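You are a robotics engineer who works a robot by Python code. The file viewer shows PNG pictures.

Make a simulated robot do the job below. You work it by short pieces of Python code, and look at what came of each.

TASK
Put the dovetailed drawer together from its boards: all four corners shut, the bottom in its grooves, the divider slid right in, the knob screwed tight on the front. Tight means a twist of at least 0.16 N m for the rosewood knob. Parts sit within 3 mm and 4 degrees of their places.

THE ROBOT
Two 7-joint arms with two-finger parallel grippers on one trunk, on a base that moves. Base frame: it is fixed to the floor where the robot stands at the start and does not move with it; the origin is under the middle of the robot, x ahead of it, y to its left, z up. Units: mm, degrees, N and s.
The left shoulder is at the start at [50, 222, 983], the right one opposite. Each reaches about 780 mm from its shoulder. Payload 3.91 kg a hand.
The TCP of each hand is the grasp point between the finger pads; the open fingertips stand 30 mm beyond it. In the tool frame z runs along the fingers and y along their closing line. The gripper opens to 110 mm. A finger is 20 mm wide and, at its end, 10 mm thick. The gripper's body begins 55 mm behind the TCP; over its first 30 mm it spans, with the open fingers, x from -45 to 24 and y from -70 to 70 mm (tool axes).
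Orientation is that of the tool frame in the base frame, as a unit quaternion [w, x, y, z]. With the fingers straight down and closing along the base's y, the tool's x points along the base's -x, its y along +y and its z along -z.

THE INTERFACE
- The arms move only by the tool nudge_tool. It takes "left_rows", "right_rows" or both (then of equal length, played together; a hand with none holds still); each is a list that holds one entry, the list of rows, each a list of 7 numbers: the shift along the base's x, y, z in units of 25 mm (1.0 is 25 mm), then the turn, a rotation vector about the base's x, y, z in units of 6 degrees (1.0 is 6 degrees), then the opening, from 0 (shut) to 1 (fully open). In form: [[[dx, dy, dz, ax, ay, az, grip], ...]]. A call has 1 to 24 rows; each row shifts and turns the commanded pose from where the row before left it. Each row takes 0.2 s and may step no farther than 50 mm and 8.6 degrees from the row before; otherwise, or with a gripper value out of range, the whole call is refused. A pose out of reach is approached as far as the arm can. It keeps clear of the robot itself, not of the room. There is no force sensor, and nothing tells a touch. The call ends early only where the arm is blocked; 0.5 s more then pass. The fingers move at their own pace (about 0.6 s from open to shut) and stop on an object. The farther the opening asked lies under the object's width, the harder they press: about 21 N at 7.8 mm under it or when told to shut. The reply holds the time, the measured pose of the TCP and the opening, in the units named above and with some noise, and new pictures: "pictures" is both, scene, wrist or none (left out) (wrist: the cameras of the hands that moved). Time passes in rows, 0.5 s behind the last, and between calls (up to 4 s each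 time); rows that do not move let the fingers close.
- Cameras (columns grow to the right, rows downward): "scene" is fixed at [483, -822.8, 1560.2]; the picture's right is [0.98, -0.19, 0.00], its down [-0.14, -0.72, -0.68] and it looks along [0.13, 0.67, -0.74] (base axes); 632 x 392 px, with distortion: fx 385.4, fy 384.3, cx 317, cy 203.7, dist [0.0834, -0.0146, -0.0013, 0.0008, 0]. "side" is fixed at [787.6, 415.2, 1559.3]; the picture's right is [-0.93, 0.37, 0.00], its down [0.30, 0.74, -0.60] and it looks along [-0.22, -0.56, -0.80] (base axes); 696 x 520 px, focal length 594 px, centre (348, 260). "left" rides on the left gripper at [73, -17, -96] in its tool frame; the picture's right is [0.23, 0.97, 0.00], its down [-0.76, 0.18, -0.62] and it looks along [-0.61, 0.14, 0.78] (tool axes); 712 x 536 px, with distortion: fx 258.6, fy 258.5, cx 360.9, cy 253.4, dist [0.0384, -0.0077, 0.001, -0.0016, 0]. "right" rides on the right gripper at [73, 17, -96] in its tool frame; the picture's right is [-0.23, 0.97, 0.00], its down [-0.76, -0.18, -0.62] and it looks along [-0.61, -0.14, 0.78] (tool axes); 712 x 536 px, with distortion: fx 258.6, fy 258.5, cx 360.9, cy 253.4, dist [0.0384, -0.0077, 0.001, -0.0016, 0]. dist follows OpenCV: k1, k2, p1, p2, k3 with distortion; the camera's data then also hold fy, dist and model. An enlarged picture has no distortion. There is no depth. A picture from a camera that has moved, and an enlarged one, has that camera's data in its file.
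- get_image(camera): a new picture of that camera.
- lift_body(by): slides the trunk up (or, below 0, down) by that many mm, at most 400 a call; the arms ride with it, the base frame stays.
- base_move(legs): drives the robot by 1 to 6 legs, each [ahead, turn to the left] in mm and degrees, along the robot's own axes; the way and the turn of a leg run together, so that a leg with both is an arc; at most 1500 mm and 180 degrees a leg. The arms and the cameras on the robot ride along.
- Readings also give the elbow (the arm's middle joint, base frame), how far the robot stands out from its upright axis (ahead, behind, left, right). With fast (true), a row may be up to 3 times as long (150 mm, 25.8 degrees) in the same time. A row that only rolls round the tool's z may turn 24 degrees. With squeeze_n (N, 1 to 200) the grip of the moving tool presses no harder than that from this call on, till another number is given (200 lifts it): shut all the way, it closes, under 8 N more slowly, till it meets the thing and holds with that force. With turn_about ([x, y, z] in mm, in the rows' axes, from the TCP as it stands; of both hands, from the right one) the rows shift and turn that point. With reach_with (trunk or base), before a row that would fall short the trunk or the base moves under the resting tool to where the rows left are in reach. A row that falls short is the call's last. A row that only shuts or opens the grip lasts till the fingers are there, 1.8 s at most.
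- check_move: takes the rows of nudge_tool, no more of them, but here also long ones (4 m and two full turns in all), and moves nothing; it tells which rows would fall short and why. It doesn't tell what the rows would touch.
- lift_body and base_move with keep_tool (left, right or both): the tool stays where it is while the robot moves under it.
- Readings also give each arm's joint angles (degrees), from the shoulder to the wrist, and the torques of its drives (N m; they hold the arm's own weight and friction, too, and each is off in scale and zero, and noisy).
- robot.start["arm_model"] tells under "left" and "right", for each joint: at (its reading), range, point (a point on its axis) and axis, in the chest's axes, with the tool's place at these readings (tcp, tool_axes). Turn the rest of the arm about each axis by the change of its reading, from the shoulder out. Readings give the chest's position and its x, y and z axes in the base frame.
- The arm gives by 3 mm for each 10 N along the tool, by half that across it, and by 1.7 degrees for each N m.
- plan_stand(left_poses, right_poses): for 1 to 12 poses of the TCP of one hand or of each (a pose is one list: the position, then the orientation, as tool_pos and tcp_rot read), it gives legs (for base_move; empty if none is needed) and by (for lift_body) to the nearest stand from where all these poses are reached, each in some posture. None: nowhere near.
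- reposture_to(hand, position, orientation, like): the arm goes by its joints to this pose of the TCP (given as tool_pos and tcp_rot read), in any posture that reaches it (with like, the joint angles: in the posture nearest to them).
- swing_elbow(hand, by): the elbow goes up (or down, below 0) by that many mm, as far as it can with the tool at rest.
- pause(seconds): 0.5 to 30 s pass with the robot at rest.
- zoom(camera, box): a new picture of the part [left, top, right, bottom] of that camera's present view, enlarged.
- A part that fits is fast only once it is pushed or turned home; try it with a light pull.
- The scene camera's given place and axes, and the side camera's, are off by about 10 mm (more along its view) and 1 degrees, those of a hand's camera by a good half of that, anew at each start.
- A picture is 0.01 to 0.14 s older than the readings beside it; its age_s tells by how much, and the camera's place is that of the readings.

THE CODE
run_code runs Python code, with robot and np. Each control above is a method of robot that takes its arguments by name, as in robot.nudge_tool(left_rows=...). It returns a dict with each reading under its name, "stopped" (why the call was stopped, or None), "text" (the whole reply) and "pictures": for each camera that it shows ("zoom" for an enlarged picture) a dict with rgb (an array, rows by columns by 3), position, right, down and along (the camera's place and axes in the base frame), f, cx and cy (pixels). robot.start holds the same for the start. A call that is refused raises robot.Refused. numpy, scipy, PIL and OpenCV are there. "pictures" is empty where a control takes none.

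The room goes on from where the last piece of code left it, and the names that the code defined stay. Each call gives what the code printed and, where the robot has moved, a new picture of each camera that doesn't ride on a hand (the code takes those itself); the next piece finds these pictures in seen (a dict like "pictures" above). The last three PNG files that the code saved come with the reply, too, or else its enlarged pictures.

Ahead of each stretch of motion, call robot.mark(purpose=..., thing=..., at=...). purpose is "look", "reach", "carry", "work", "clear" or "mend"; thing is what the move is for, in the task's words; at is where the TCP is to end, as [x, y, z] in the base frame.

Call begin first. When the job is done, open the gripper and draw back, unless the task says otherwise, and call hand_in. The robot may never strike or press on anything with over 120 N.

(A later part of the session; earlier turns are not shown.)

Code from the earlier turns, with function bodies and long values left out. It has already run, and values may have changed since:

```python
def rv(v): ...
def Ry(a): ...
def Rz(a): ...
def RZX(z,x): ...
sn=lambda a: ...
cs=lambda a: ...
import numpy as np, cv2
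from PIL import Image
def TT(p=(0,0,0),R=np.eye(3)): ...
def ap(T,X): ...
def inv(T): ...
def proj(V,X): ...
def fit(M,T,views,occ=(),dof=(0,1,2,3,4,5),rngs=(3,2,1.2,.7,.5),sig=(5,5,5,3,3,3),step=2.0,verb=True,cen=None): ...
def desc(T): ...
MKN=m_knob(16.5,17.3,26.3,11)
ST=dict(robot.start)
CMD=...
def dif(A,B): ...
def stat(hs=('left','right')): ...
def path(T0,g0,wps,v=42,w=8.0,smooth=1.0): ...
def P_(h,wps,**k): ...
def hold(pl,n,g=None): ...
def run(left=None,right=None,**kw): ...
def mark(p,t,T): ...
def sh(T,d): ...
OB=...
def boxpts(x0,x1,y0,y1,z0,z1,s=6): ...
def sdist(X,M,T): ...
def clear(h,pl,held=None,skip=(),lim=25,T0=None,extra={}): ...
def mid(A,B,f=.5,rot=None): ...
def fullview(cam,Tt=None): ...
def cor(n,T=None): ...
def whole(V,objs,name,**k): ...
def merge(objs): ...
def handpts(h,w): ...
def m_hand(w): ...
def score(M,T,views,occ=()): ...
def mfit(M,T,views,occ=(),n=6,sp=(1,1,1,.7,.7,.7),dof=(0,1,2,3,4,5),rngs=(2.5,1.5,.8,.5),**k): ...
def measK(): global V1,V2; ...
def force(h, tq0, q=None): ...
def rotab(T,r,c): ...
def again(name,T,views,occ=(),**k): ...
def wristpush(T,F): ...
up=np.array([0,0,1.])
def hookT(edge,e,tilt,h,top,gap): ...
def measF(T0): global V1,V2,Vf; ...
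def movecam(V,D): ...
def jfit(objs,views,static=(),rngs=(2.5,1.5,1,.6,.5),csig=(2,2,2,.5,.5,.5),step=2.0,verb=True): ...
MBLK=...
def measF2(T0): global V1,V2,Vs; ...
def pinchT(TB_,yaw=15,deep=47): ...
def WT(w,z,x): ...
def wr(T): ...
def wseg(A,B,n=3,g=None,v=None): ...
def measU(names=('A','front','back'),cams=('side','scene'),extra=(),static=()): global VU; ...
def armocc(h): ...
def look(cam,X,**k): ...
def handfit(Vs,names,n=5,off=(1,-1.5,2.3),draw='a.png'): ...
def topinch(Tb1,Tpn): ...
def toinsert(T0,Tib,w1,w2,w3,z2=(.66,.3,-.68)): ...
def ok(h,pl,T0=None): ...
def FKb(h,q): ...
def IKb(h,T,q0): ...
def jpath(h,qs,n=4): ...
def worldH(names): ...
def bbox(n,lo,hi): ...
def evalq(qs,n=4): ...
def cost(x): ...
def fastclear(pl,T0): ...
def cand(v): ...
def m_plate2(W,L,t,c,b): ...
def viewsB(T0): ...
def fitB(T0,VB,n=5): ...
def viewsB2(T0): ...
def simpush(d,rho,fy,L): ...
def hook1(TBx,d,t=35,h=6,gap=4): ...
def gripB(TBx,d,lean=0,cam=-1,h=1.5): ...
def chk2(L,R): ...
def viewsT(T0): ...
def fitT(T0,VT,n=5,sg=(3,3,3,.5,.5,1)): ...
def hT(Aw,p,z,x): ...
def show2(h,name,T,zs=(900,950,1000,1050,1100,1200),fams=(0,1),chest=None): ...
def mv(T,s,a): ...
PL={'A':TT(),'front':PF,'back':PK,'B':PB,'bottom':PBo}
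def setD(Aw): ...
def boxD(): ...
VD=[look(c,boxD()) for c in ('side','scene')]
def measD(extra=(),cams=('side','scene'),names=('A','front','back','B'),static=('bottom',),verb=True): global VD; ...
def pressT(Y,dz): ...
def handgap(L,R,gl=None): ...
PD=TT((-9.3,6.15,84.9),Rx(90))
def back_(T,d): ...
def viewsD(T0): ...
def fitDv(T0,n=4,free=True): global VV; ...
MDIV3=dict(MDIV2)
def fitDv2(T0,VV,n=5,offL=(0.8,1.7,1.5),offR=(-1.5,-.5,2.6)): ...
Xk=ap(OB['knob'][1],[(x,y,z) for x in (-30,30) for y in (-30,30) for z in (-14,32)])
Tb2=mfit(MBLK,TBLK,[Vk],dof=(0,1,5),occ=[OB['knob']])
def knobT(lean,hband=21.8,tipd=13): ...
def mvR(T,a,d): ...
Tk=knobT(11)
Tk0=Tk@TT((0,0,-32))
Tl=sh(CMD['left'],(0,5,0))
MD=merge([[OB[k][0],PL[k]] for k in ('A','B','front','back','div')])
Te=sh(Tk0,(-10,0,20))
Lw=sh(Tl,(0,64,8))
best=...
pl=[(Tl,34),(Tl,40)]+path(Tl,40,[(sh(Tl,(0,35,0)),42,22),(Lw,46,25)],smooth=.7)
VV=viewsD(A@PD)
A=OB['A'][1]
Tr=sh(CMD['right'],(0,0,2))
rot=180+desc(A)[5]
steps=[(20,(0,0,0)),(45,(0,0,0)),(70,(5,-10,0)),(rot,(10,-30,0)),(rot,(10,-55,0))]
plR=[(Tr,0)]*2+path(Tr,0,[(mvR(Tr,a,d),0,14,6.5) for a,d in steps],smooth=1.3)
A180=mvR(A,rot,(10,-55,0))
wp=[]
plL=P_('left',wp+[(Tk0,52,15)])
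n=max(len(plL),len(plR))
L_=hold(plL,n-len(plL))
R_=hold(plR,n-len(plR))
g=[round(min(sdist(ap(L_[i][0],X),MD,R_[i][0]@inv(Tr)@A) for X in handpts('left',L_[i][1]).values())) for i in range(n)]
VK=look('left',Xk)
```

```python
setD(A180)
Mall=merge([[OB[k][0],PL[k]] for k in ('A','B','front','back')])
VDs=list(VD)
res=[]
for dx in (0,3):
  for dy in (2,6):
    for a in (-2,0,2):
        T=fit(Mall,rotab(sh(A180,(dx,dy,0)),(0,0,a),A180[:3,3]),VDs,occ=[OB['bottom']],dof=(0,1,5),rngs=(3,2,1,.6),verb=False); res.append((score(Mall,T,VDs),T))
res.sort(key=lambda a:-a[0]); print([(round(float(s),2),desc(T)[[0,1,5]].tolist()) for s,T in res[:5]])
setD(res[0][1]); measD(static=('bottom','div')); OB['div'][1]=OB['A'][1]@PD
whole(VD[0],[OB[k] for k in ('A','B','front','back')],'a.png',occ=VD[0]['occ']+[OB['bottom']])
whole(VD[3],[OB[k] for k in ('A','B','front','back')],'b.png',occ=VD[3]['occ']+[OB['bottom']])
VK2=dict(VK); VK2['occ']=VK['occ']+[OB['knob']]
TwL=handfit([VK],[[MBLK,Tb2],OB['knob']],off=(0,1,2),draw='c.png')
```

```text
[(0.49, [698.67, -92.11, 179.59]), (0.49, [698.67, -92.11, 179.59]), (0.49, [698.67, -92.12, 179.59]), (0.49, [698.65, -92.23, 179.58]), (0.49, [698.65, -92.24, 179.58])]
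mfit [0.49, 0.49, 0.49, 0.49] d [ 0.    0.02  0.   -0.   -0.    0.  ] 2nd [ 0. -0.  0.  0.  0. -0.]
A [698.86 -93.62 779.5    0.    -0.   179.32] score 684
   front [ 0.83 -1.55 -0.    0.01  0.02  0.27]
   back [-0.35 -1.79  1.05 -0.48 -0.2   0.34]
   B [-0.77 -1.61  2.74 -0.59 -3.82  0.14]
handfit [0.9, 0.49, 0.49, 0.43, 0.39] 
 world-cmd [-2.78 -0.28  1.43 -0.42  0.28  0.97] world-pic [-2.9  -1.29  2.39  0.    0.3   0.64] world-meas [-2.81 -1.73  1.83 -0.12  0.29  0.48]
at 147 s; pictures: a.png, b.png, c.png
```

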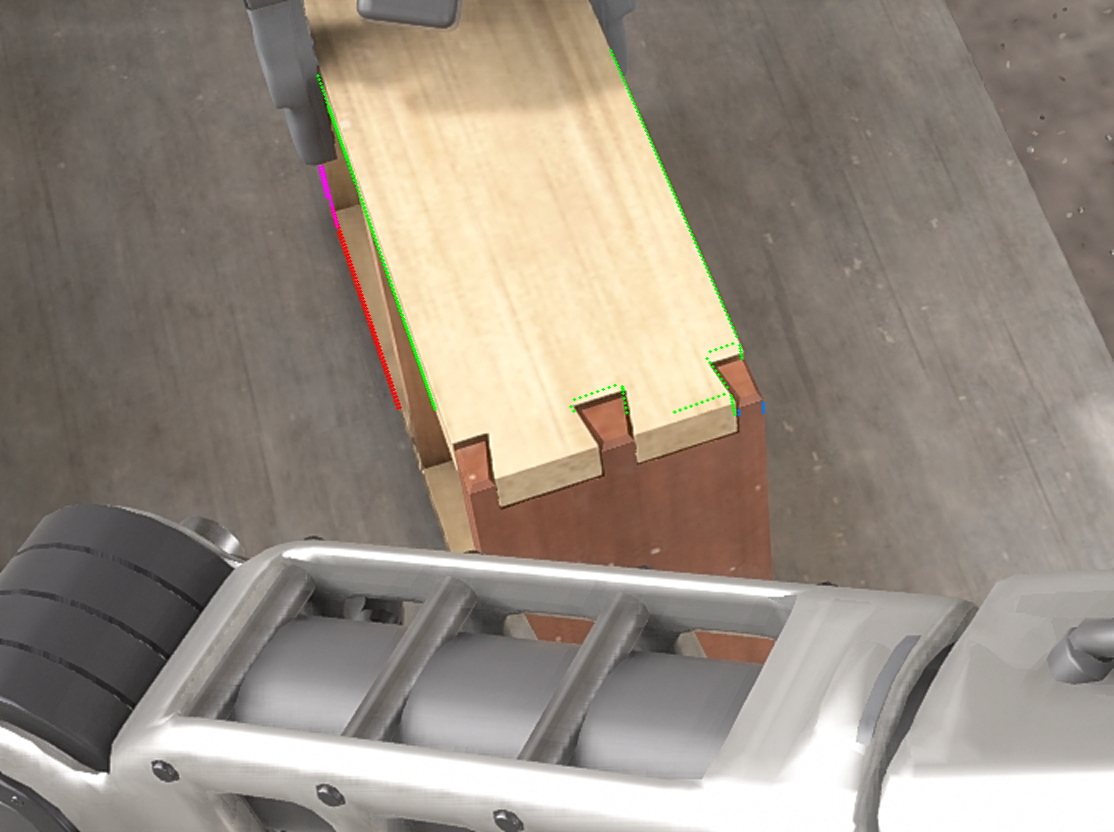

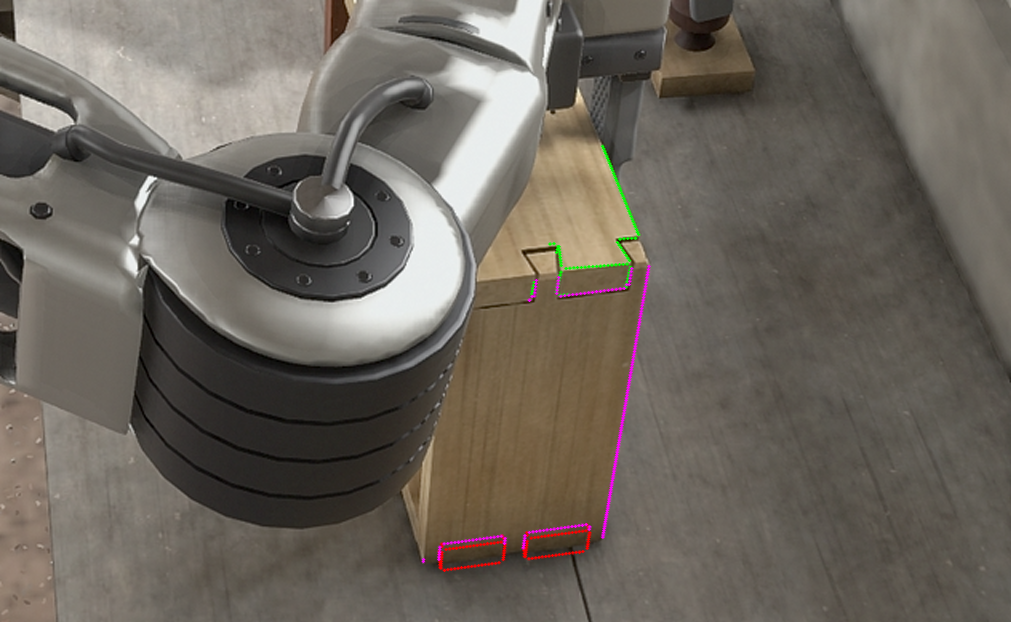

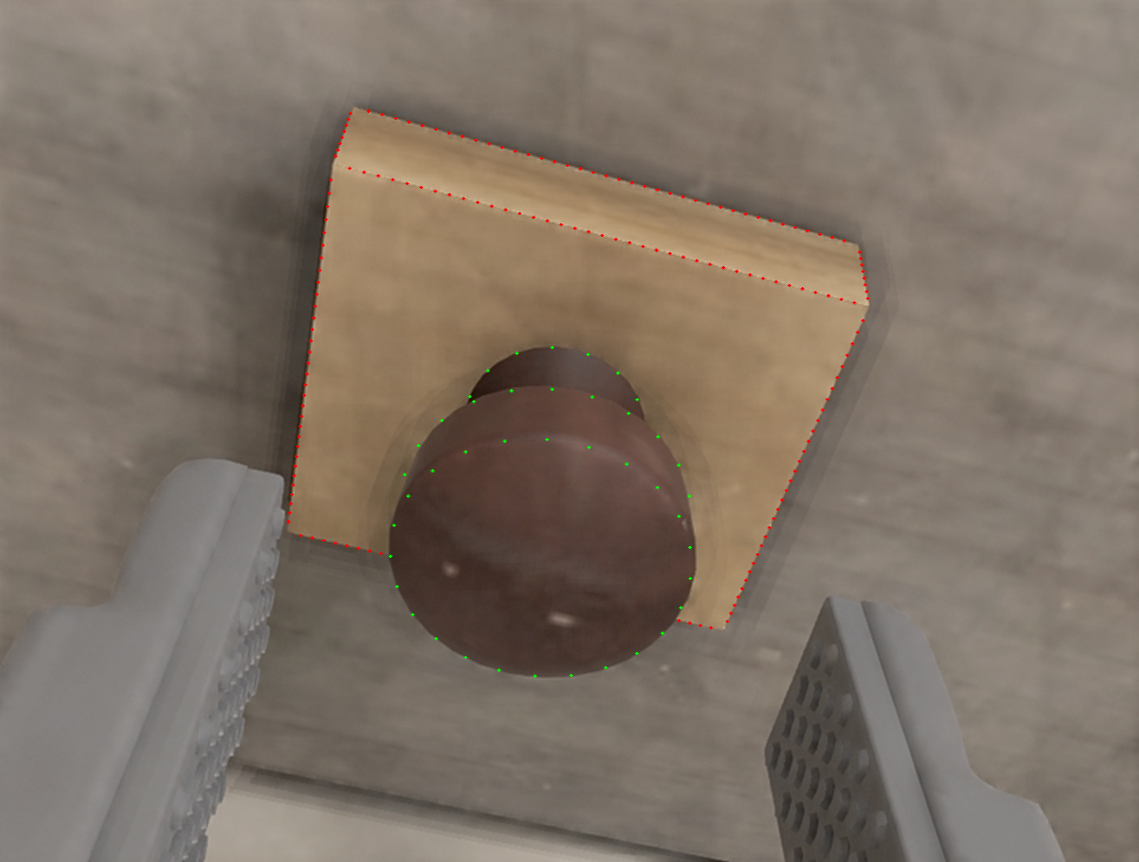

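```python
setD(res[0][1]); OB['div'][1]=OB['A'][1]@PD
k=1139/VK['rgb'].shape[1]; print(VK['rgb'].shape,k)
def toolpt(V,u,v,y):
    d=V['R'].T@np.array([(u-V['cx'])/V['f'],(v-V['cy'])/V['f'],1]); Ti=inv(V['Tt']); c=ap(Ti,V['C']); d=Ti[:3,:3]@d
    return c+d*(y-c[1])/d[1]
w=ST['left_grip_width']
for u,v,s in ((832,597,1),(765,752,1),(283,476,-1)):
    print(toolpt(VK,(u+.5)/k-.5,(v+.5)/k-.5,s*w/2).round(2))
Vf=look('left',ap(VK['Tt'],[(x,y,z) for x in (-12,12) for y in (-36,36) for z in (-20,32)]))
im=cv2.resize(np.ascontiguousarray(Vf['rgb']),None,fx=1.8,fy=1.8)
for s in (-1,1):
    for x in (-10,0,10):
        for z in range(-30,31,5):
            u=(proj(Vf,ap(Vf['Tt'],(x,s*w/2,z)))+.5)*1.8-.5; cv2.circle(im,(int(round(u[0])),int(round(u[1]))),2,(255,0,0),-1)
Image.fromarray(im).save('a.png')
```

```text
(539, 712, 3) 1.5997191011235956
[10.7  25.75 26.28]
[-8.87 25.75 27.59]
[ 11.49 -25.75  25.66]
at 147 s; pictures: a.png
```

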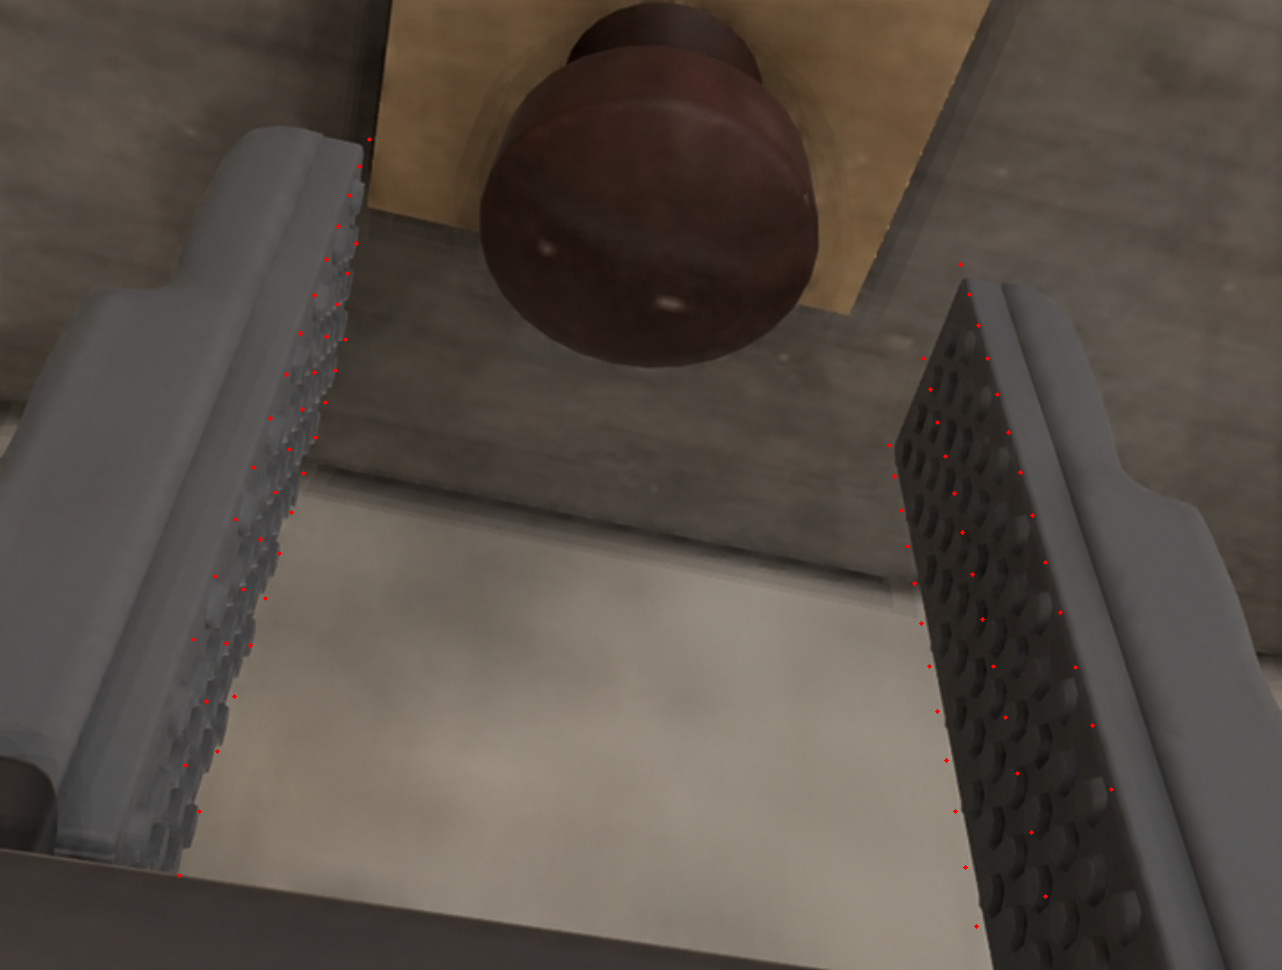

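```python
CMD['left']=sh(TwL,(.4,0,0))
pl=P_('left',[(Tk@TT((0,0,-12)),50,14),(Tk,46,8)],smooth=.6)
Tr2=sh(CMD['right'],(0.5,1.5,-3.5))
print(len(pl),ok('left',pl)); clear('left',pl,lim=20,skip=('knob',))
run(left=pl,right=[(Tr2,0)]); run(left=[(Tk,28)]); stat()
VK=look('left',Xk)
TwL=handfit([VK],[[MBLK,Tb2],OB['knob']],off=(-1.5,-1,2.3),draw='a.png')
print('hand in knob',dif(TwL,Tk))
```

```text
4 ok
clear left 4 [(('fing', 'block'), (7.1, 3)), (('wrist', 'sill'), (12.7, 3))]
t 149.5 chest [270.8, 0.8, 1153.1] [272.8, -2.4, 0.1]
left [875.7, 107.8, 832.1] meas-cmd [ 1.44  0.11  0.11  0.27 -0.61 -0.83] w 32.5 
   q [86.5, 10.4, -116.7, 50.8, -82.4, 57.8, -142.7] el [617.7, 258.9, 1122.9] 
   tq [13.5, -0.61, 3.48, -2.81, -0.1, -0.21, -0.11]
right [699.8, -130.3, 938.5] meas-cmd [ 2.5   2.33  3.    0.16 -0.16 -0.42] w 79.8 
   q [79.3, 37.6, -81.2, 105.0, 82.5, -94.1, 157.3] el [569.0, -384.4, 1109.4] 
   tq [8.58, 2.03, 1.8, -0.41, -0.69, -0.16, 0.18]
handfit [0.82, 0.82, 0.82, 0.82, 0.82] 
 world-cmd [-0.85  0.32  0.47  0.29 -0.13 -0.33] world-pic [-2.91 -0.28  1.06  0.01  0.4   0.44] world-meas [-2.29  0.21  0.36  0.02  0.48  0.5 ]
hand in knob [-0.85  0.32  0.47  0.29 -0.13 -0.33]
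at 150 s; pictures: scene, side, a.png
```

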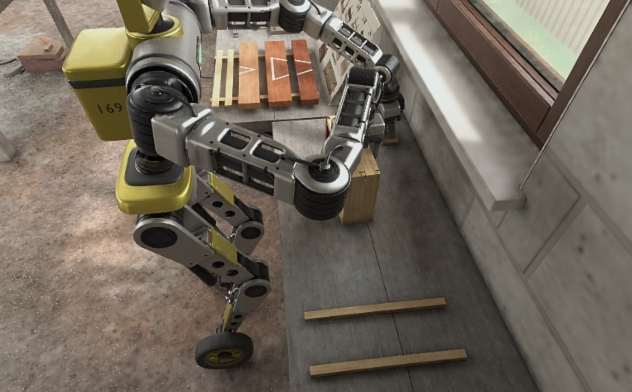

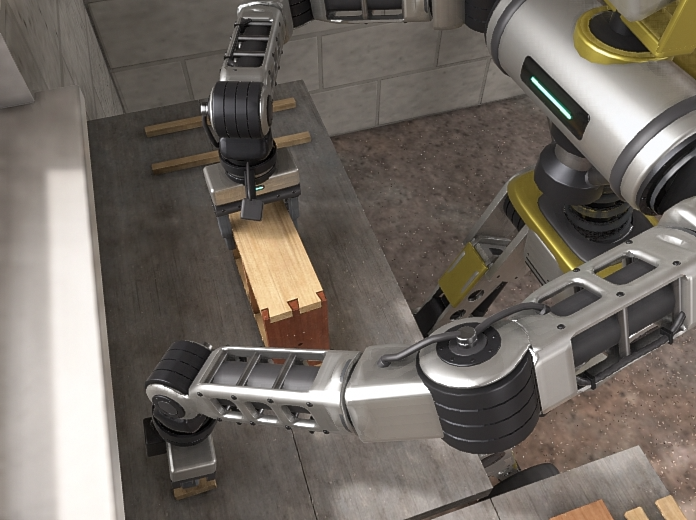

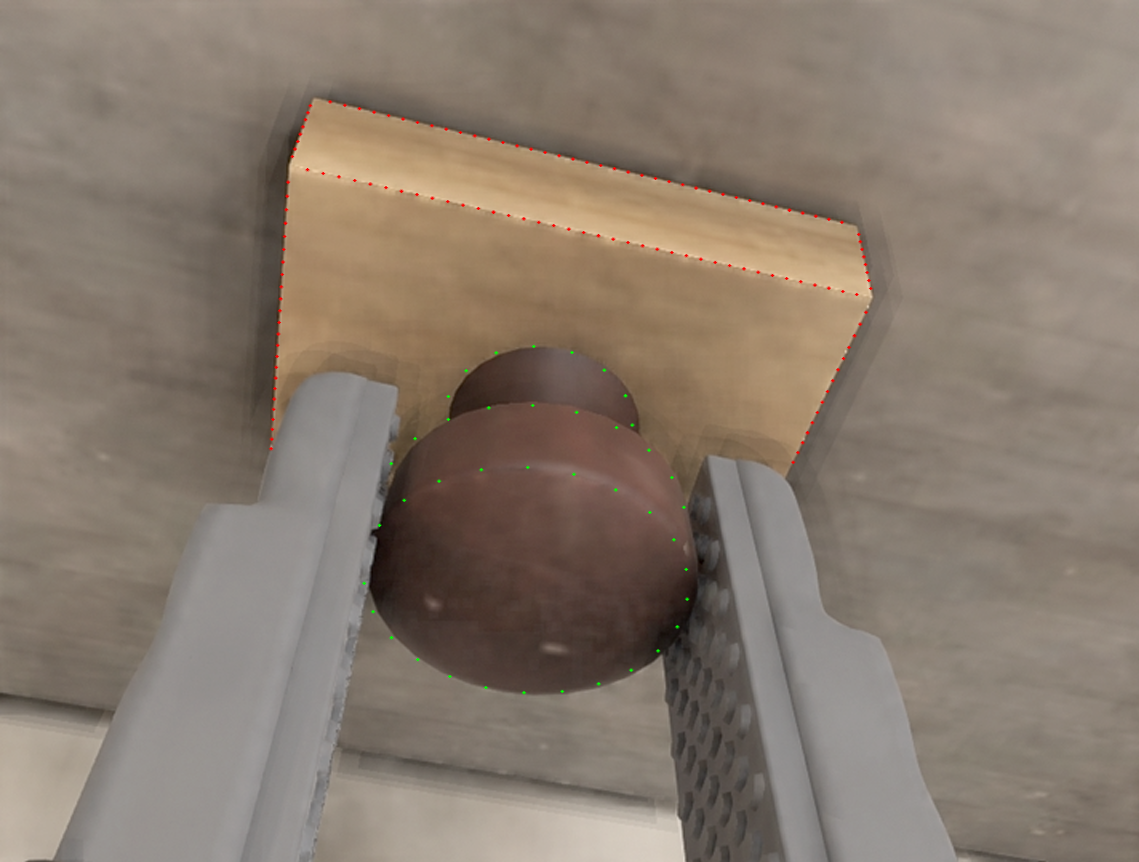

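```python
GK=inv(OB['knob'][1])@TwL   # tool in knob frame (as the hand camera has it)
pl=P_('left',[(sh(Tk,(0,0,12)),28,5),(sh(Tk,(0,0,26)),28,9)],smooth=.5)
mark('carry','knob',ap(OB['A'][1],(0,-157,84.9)))
run(left=pl); stat(('left',))
Xk2=ap(OB['knob'][1],[(x,y,z) for x in (-30,30) for y in (-30,30) for z in (-14,50)])
V1=look('left',Xk2); V2=look('scene',Xk2)
whole(V1,[],'a.png'); whole(V2,[],'b.png')
```

```text
t 150.9 chest [271.0, 0.8, 1153.1] [272.8, -2.4, 0.1]
left [875.5, 108.9, 855.6] meas-cmd [ 1.24  1.21 -2.39  0.51 -0.39 -0.81] w 32.5 
   q [89.4, 11.6, -116.0, 53.5, -82.0, 60.0, -141.9] el [615.5, 264.2, 1138.5] 
   tq [15.5, -0.12, 4.05, -2.36, -0.03, -0.07, -0.06]
at 151 s; pictures: scene, side, a.png, b.png
```

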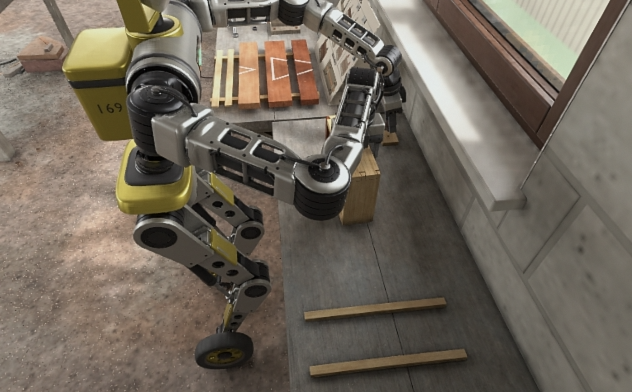

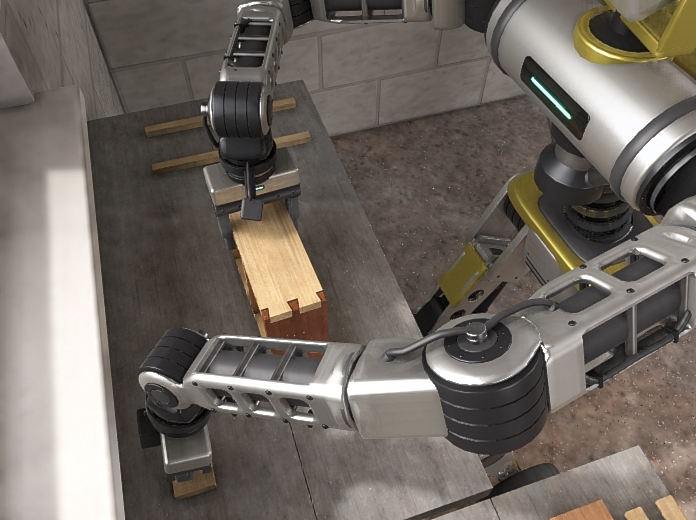

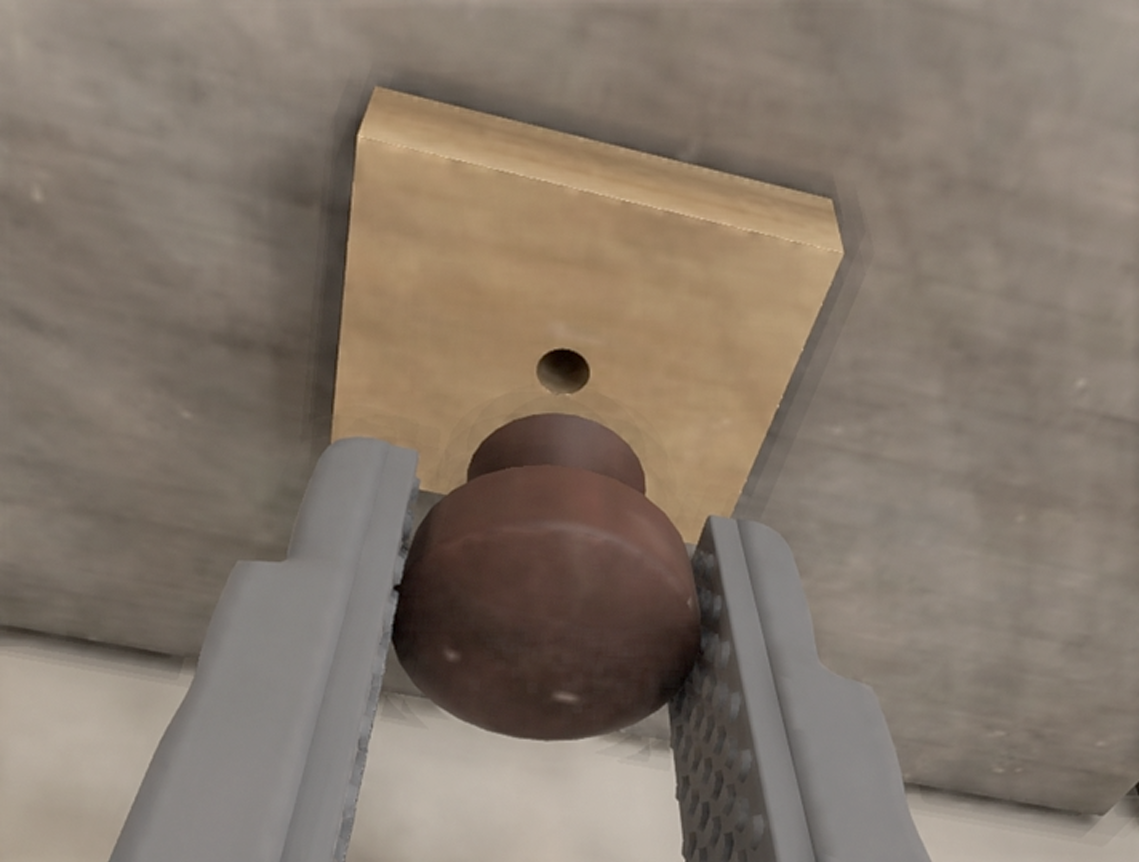

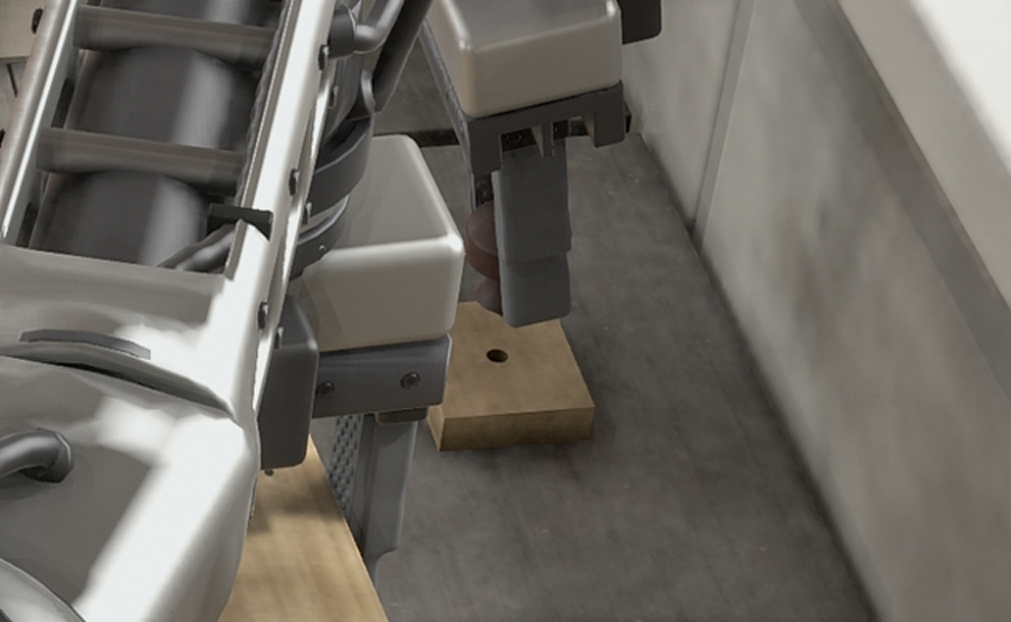

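```python
A=OB['A'][1]
def knobPose(A,gap,alpha):
    """knob frame: z = outward normal of the front; its -x (camera side at the pick) at roll alpha from up"""
    n=-A[:3,1]; cam=rv(-n*alpha)@up
    return TT(ap(A,(0,-120.1,84.9))+n*gap,RZX(n,-cam))
GKa=TT(R=Rz(3.4))@GK if False else TT((0,0,0),Rz(3.4))@GK
print(desc(GKa),GKa[:3,0].round(2),GKa[:3,2].round(2))
Ls=knobPose(A,32,-103)@GKa; print(desc(Ls),Ls[:3,0].round(2),Ls[:3,2].round(2)); show2('left','so',Ls)
T1=sh(CMD['left'],(-14,0,10))
qa=IKb('left',T1,np.array(ST['left_joint angles'])); qb=IKb('left',Ls,np.array([36,38,-62,72,-30,68,-5.])); print(qa.round(),qb.round())
jp=jpath('left',[qa,qb],8); print([desc(T)[:3].round().tolist() for T, in jp])
for bx,by,bz in ((-25,5,25),(-45,10,30),(-60,5,35)):
    wp=[]
    for k,(T,) in enumerate(jp):
        f=(k+1)/8; T=T.copy(); T[:3,3]=T1[:3,3]*(1-f)+Ls[:3,3]*f+np.array([bx,by,bz])*np.sin(np.pi*f); wp.append((T,28,35,8.2))
    wp[-1]=(Ls,28,25,8.2)
    plL=P_('left',[(T1,28,20)]+wp)
    clear('left',plL,held=('knob',inv(GKa),33),lim=40); print(min(handgap(plL,[(CMD['right'],80)])),ok('left',plL))
```

```text
[ -4.11   0.27  38.96   0.53 168.89   0.39] [-0.98  0.01 -0.19] [ 0.19  0.   -0.98]
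[704.11  98.91 863.74  87.8    0.91 -18.81] [ 0.96 -0.2  -0.21] [-0.19 -0.98  0.05]
so wrist [741. 285. 855.]
    el [457 305 900] [ 24  17 -15  64] [-66  96   7] [ 114  -96 -173]
    el [482 370 949] [ 35  33 -51  64] [-35  81  -5] [145 -81 175]
    el [ 516  391 1002] [ 52  38 -85  64] [ -8  76 -19] [172 -76 161]
    el [ 550  383 1048] [  67   36 -115   64] [ 15  76 -32] [-165  -76  148]
    el [ 581  353 1085] [  79   28 -141   64] [ 38  82 -44] [-142  -82  136]
[  92.   14. -117.   61.  -83.   60. -137.] [ 40.  35. -60.  64. -28.  79.  -8.]
[[821.0, 86.0, 839.0], [785.0, 67.0, 823.0], [755.0, 53.0, 817.0], [732.0, 45.0, 820.0], [717.0, 45.0, 828.0], [708.0, 53.0, 839.0], [705.0, 72.0, 852.0], [704.0, 99.0, 864.0]]
clear left 27 [(('wrist', 'easel'), (-16.4, 24)), (('wrist', 'bench2'), (9.9, 26)), (('wrist', 'sill'), (15.2, 0)), (('body', 'table'), (17.7, 26)), (('cam', 'table'), (19.0, 26)), (('wrist', 'table'), (20.0, 26)), (('body', 'sill'), (26.7, 3)), (('held', 'block'), (27.3, 0)), (('cam', 'B'), (29.7, 4)), (('held', 'front'), (32.3, 26)), (('cam', 'block'), (32.6, 24)), (('cam', 'front'), (32.9, 3)), (('fing', 'block'), (34.9, 0)), (('fing', 'front'), (39.8, 26))]
92 ok
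clear left 27 [(('wrist', 'easel'), (-15.6, 25)), (('wrist', 'bench2'), (9.9, 26)), (('wrist', 'sill'), (15.2, 0)), (('body', 'table'), (17.7, 26)), (('cam', 'table'), (19.0, 26)), (('wrist', 'table'), (20.0, 26)), (('body', 'sill'), (26.0, 2)), (('held', 'block'), (27.3, 0)), (('cam', 'B'), (31.7, 4)), (('held', 'front'), (32.3, 26)), (('cam', 'block'), (33.6, 24)), (('cam', 'front'), (34.2, 3)), (('fing', 'block'), (34.9, 0)), (('fing', 'front'), (39.8, 26))]
91 ok
clear left 27 [(('wrist', 'easel'), (-14.9, 26)), (('wrist', 'bench2'), (9.9, 26)), (('wrist', 'sill'), (15.2, 0)), (('body', 'table'), (17.7, 26)), (('cam', 'table'), (19.0, 26)), (('wrist', 'table'), (20.0, 26)), (('body', 'sill'), (26.5, 2)), (('held', 'block'), (27.3, 0)), (('cam', 'B'), (30.6, 4)), (('held', 'front'), (32.3, 26)), (('cam', 'block'), (34.6, 24)), (('fing', 'block'), (34.9, 0)), (('cam', 'front'), (34.9, 3)), (('fing', 'front'), (39.8, 26))]
86 ok
at 151 s; pictures: scene, side
```

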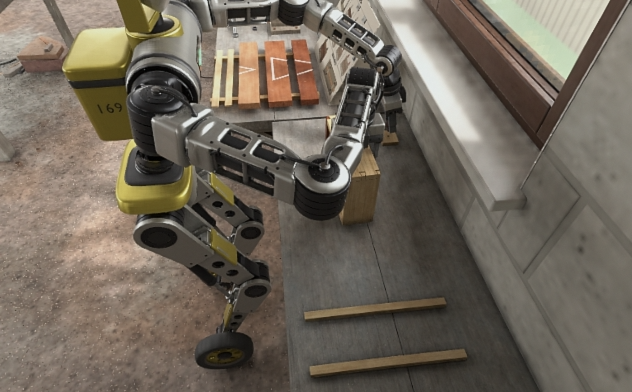

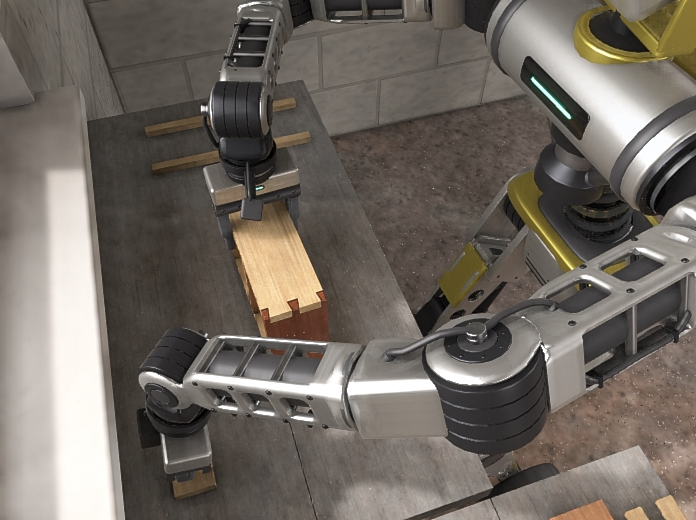

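```python
Ls=knobPose(A,24,-15)@GKa; show2('left','so',Ls)
for bx,by,bz in ((-25,10,25),):
    wp=[]
    for k in range(6):
        f=(k+1)/6; T=mid(T1,Ls,f); T[:3,3]=T1[:3,3]*(1-f)+Ls[:3,3]*f+np.array([bx,by,bz])*np.sin(np.pi*f); wp.append((T,28,35,8.2))
    wp[-1]=(Ls,28,20,7)
    plL=P_('left',[(T1,28,20)]+wp)
    clear('left',plL,held=('knob',inv(GKa),33),lim=40); print(min(handgap(plL,[(CMD['right'],80)])),ok('left',plL))
for al in (-110,-60,0,66):
    T=knobPose(A,8,al)@TT((0,0,38.8),Ry(180)); print(al,end=' '); clear('left',[(T,40)],T0=T,lim=30,skip=('knob',))
```

```text
so wrist [712. 277. 904.]
    el [429 333 898] [ 19  23 -17  82] [-75  82 -69] [105 -82 111]
    el [454 397 950] [ 30  38 -45  82] [-51  65 -77] [129 -65 103]
    el [481 422 999] [ 44  45 -70  82] [-31  56 -89] [149 -56  91]
    el [ 514  426 1051] [ 63  47 -98  82] [  -7   52 -105] [173 -52  75]
    el [ 547  410 1100] [  80   42 -125   82] [  19   53 -121] [-161  -53   59]
clear left 19 [(('wrist', 'easel'), (5.3, 15)), (('wrist', 'sill'), (15.1, 0)), (('held', 'front'), (24.4, 18)), (('wrist', 'bench2'), (26.4, 18)), (('body', 'sill'), (26.6, 2)), (('held', 'block'), (27.2, 0)), (('fing', 'front'), (31.8, 18)), (('held', 'bottom'), (33.2, 18)), (('fing', 'block'), (34.9, 0))]
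104 ok
-110 clear left 1 [(('wrist', 'bench2'), (7.5, 0)), (('cam', 'table'), (14.5, 0)), (('wrist', 'easel'), (16.0, 0)), (('fing', 'front'), (17.1, 0)), (('body', 'table'), (21.8, 0)), (('fing', 'bottom'), (26.0, 0)), (('wrist', 'table'), (27.6, 0))]
-60 clear left 1 [(('wrist', 'bench2'), (8.4, 0)), (('wrist', 'easel'), (16.0, 0)), (('fing', 'front'), (17.1, 0)), (('body', 'table'), (21.5, 0)), (('fing', 'bottom'), (26.0, 0)), (('wrist', 'table'), (27.9, 0))]
0 clear left 1 [(('wrist', 'bench2'), (12.3, 0)), (('wrist', 'easel'), (15.7, 0)), (('fing', 'front'), (17.1, 0)), (('fing', 'bottom'), (26.0, 0)), (('wrist', 'table'), (27.0, 0))]
66 clear left 1 [(('wrist', 'bench2'), (10.5, 0)), (('fing', 'front'), (17.1, 0)), (('wrist', 'easel'), (18.3, 0)), (('body', 'table'), (21.4, 0)), (('fing', 'bottom'), (26.0, 0)), (('wrist', 'table'), (27.9, 0))]
at 151 s; pictures: scene, side
```

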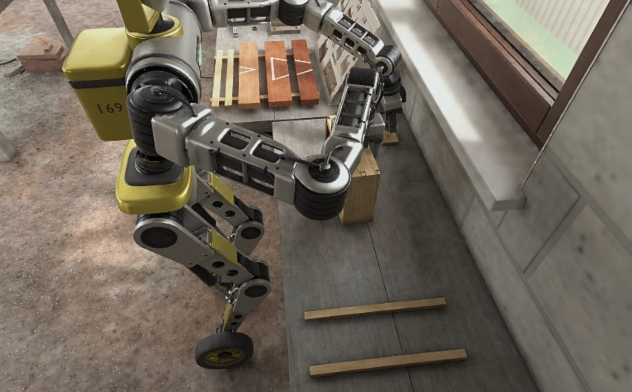

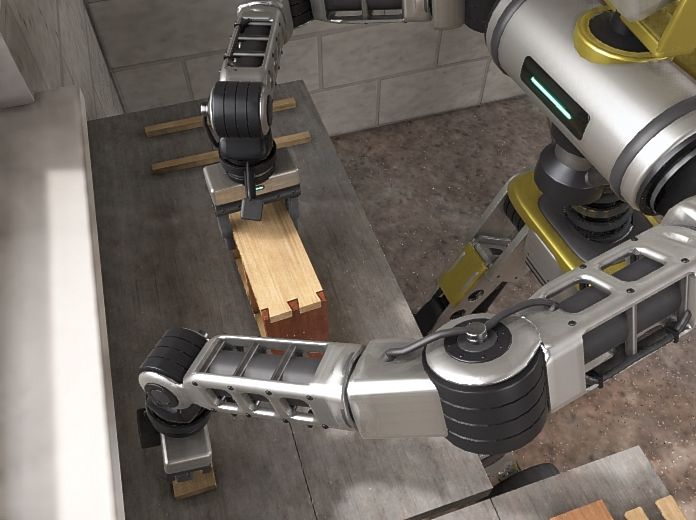

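```python
Ls=knobPose(A,22,-8)@GKa
for bx,by,bz in ((-45,-4,22),):
    wp=[]
    for k in range(6):
        f=(k+1)/6; T=mid(T1,Ls,f); T[:3,3]=T1[:3,3]*(1-f)+Ls[:3,3]*f+np.array([bx,by,bz])*np.sin(np.pi*f); wp.append((T,28,35,8.2))
    wp[-1]=(Ls,28,20,7)
    plL=P_('left',[(T1,28,20)]+wp)
    clear('left',plL,held=('knob',inv(GKa),33),lim=40); print(min(handgap(plL,[(CMD['right'],80)])),ok('left',plL))
```

```text
clear left 19 [(('wrist', 'sill'), (15.0, 0)), (('wrist', 'easel'), (15.0, 17)), (('held', 'front'), (22.2, 17)), (('fing', 'front'), (24.7, 12)), (('held', 'block'), (27.1, 0)), (('body', 'sill'), (27.2, 2)), (('wrist', 'bench2'), (28.3, 18)), (('held', 'bottom'), (31.0, 16)), (('fing', 'block'), (34.8, 0)), (('cam', 'B'), (35.5, 4)), (('body', 'front'), (36.9, 7)), (('fing', 'bottom'), (36.9, 14)), (('body', 'B'), (37.1, 7)), (('fing', 'B'), (38.1, 10)), (('cam', 'front'), (38.7, 3))]
97 ok
at 151 s; pictures: scene, side
```

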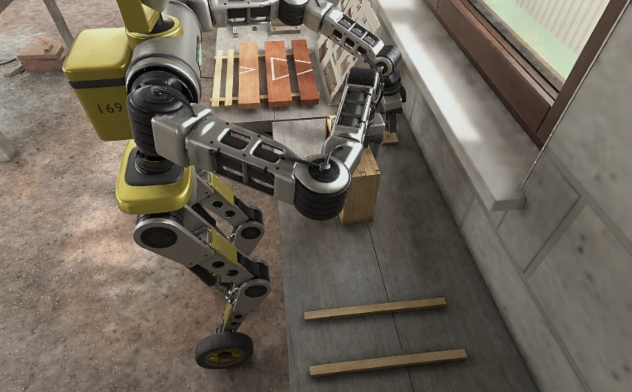

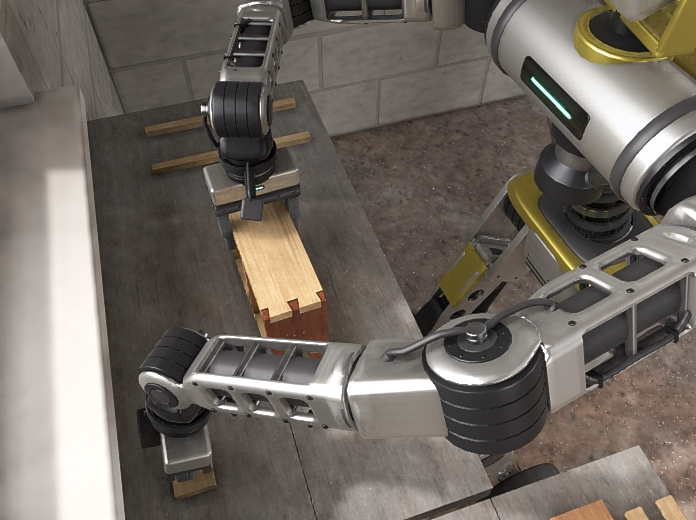

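```python
run(left=plL); stat()
setD(A)
Vsd=[look('side',boxD()),look('scene',boxD())]
A=mfit(Mall,A,Vsd,occ=[OB['bottom']],dof=(0,1,5),n=5); setD(A); print(desc(A))
TK0=CMD['left']@inv(GKa)
def viewsK():
    Xs=ap(OB['A'][1],[(x,y,z) for x in (-28,28) for y in (-118,-175) for z in (68,102)])
    Xl=ap(OB['A'][1],[(x,y,z) for x in (-44,44) for y in (-120,) for z in (0,172)]+[(0,-175,70)])
    return [look('side',Xs),look('left',Xs),look('left',Xl),look('side',np.vstack([cor('front'),Xs]))]
VK=viewsK()
hole=dict(E=np.array([[(3.1*cs(a),0,3.1*sn(a)),(3.1*cs(a+30),0,3.1*sn(a+30))] for a in range(0,360,30)]),S=[])
TH=OB['A'][1]@TT((0,-120.2,84.9))
whole(VK[0],[],'a.png'); whole(VK[1],[],'b.png'); whole(VK[3],[OB['front'],OB['B'],OB['A'],[MKN,TK0]],'c.png',occ=VK[3]['occ']+[OB['bottom']])
```

```text
t 155.0 chest [271.1, 0.0, 1153.6] [272.8, -2.4, 0.1]
left [702.3, 88.0, 865.6] meas-cmd [ 2.02 -0.94 -2.91  0.25 -1.02 -0.16] w 32.5 
   q [58.0, 47.2, -90.9, 83.2, -13.2, 50.6, -108.0] el [505.3, 427.3, 1036.7] 
   tq [10.32, 1.81, 5.52, 2.08, 0.65, 0.25, -0.02]
right [700.0, -130.3, 938.5] meas-cmd [ 2.7   2.33  3.    0.16 -0.16 -0.34] w 79.8 
   q [79.3, 37.6, -81.1, 105.0, 82.5, -94.1, 157.3] el [567.6, -386.8, 1108.6] 
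   tq [8.64, 2.1, 1.84, -0.4, -0.64, -0.15, 0.2]
mfit [0.45, 0.45, 0.45, 0.45, 0.45] d [ 0.18  0.69  0.    0.   -0.    0.13] 2nd [-0.  0.  0. -0.  0. -0.]
[698.84 -91.41 779.5    0.    -0.   179.71]
at 155 s; pictures: scene, side, a.png, b.png, c.png
```

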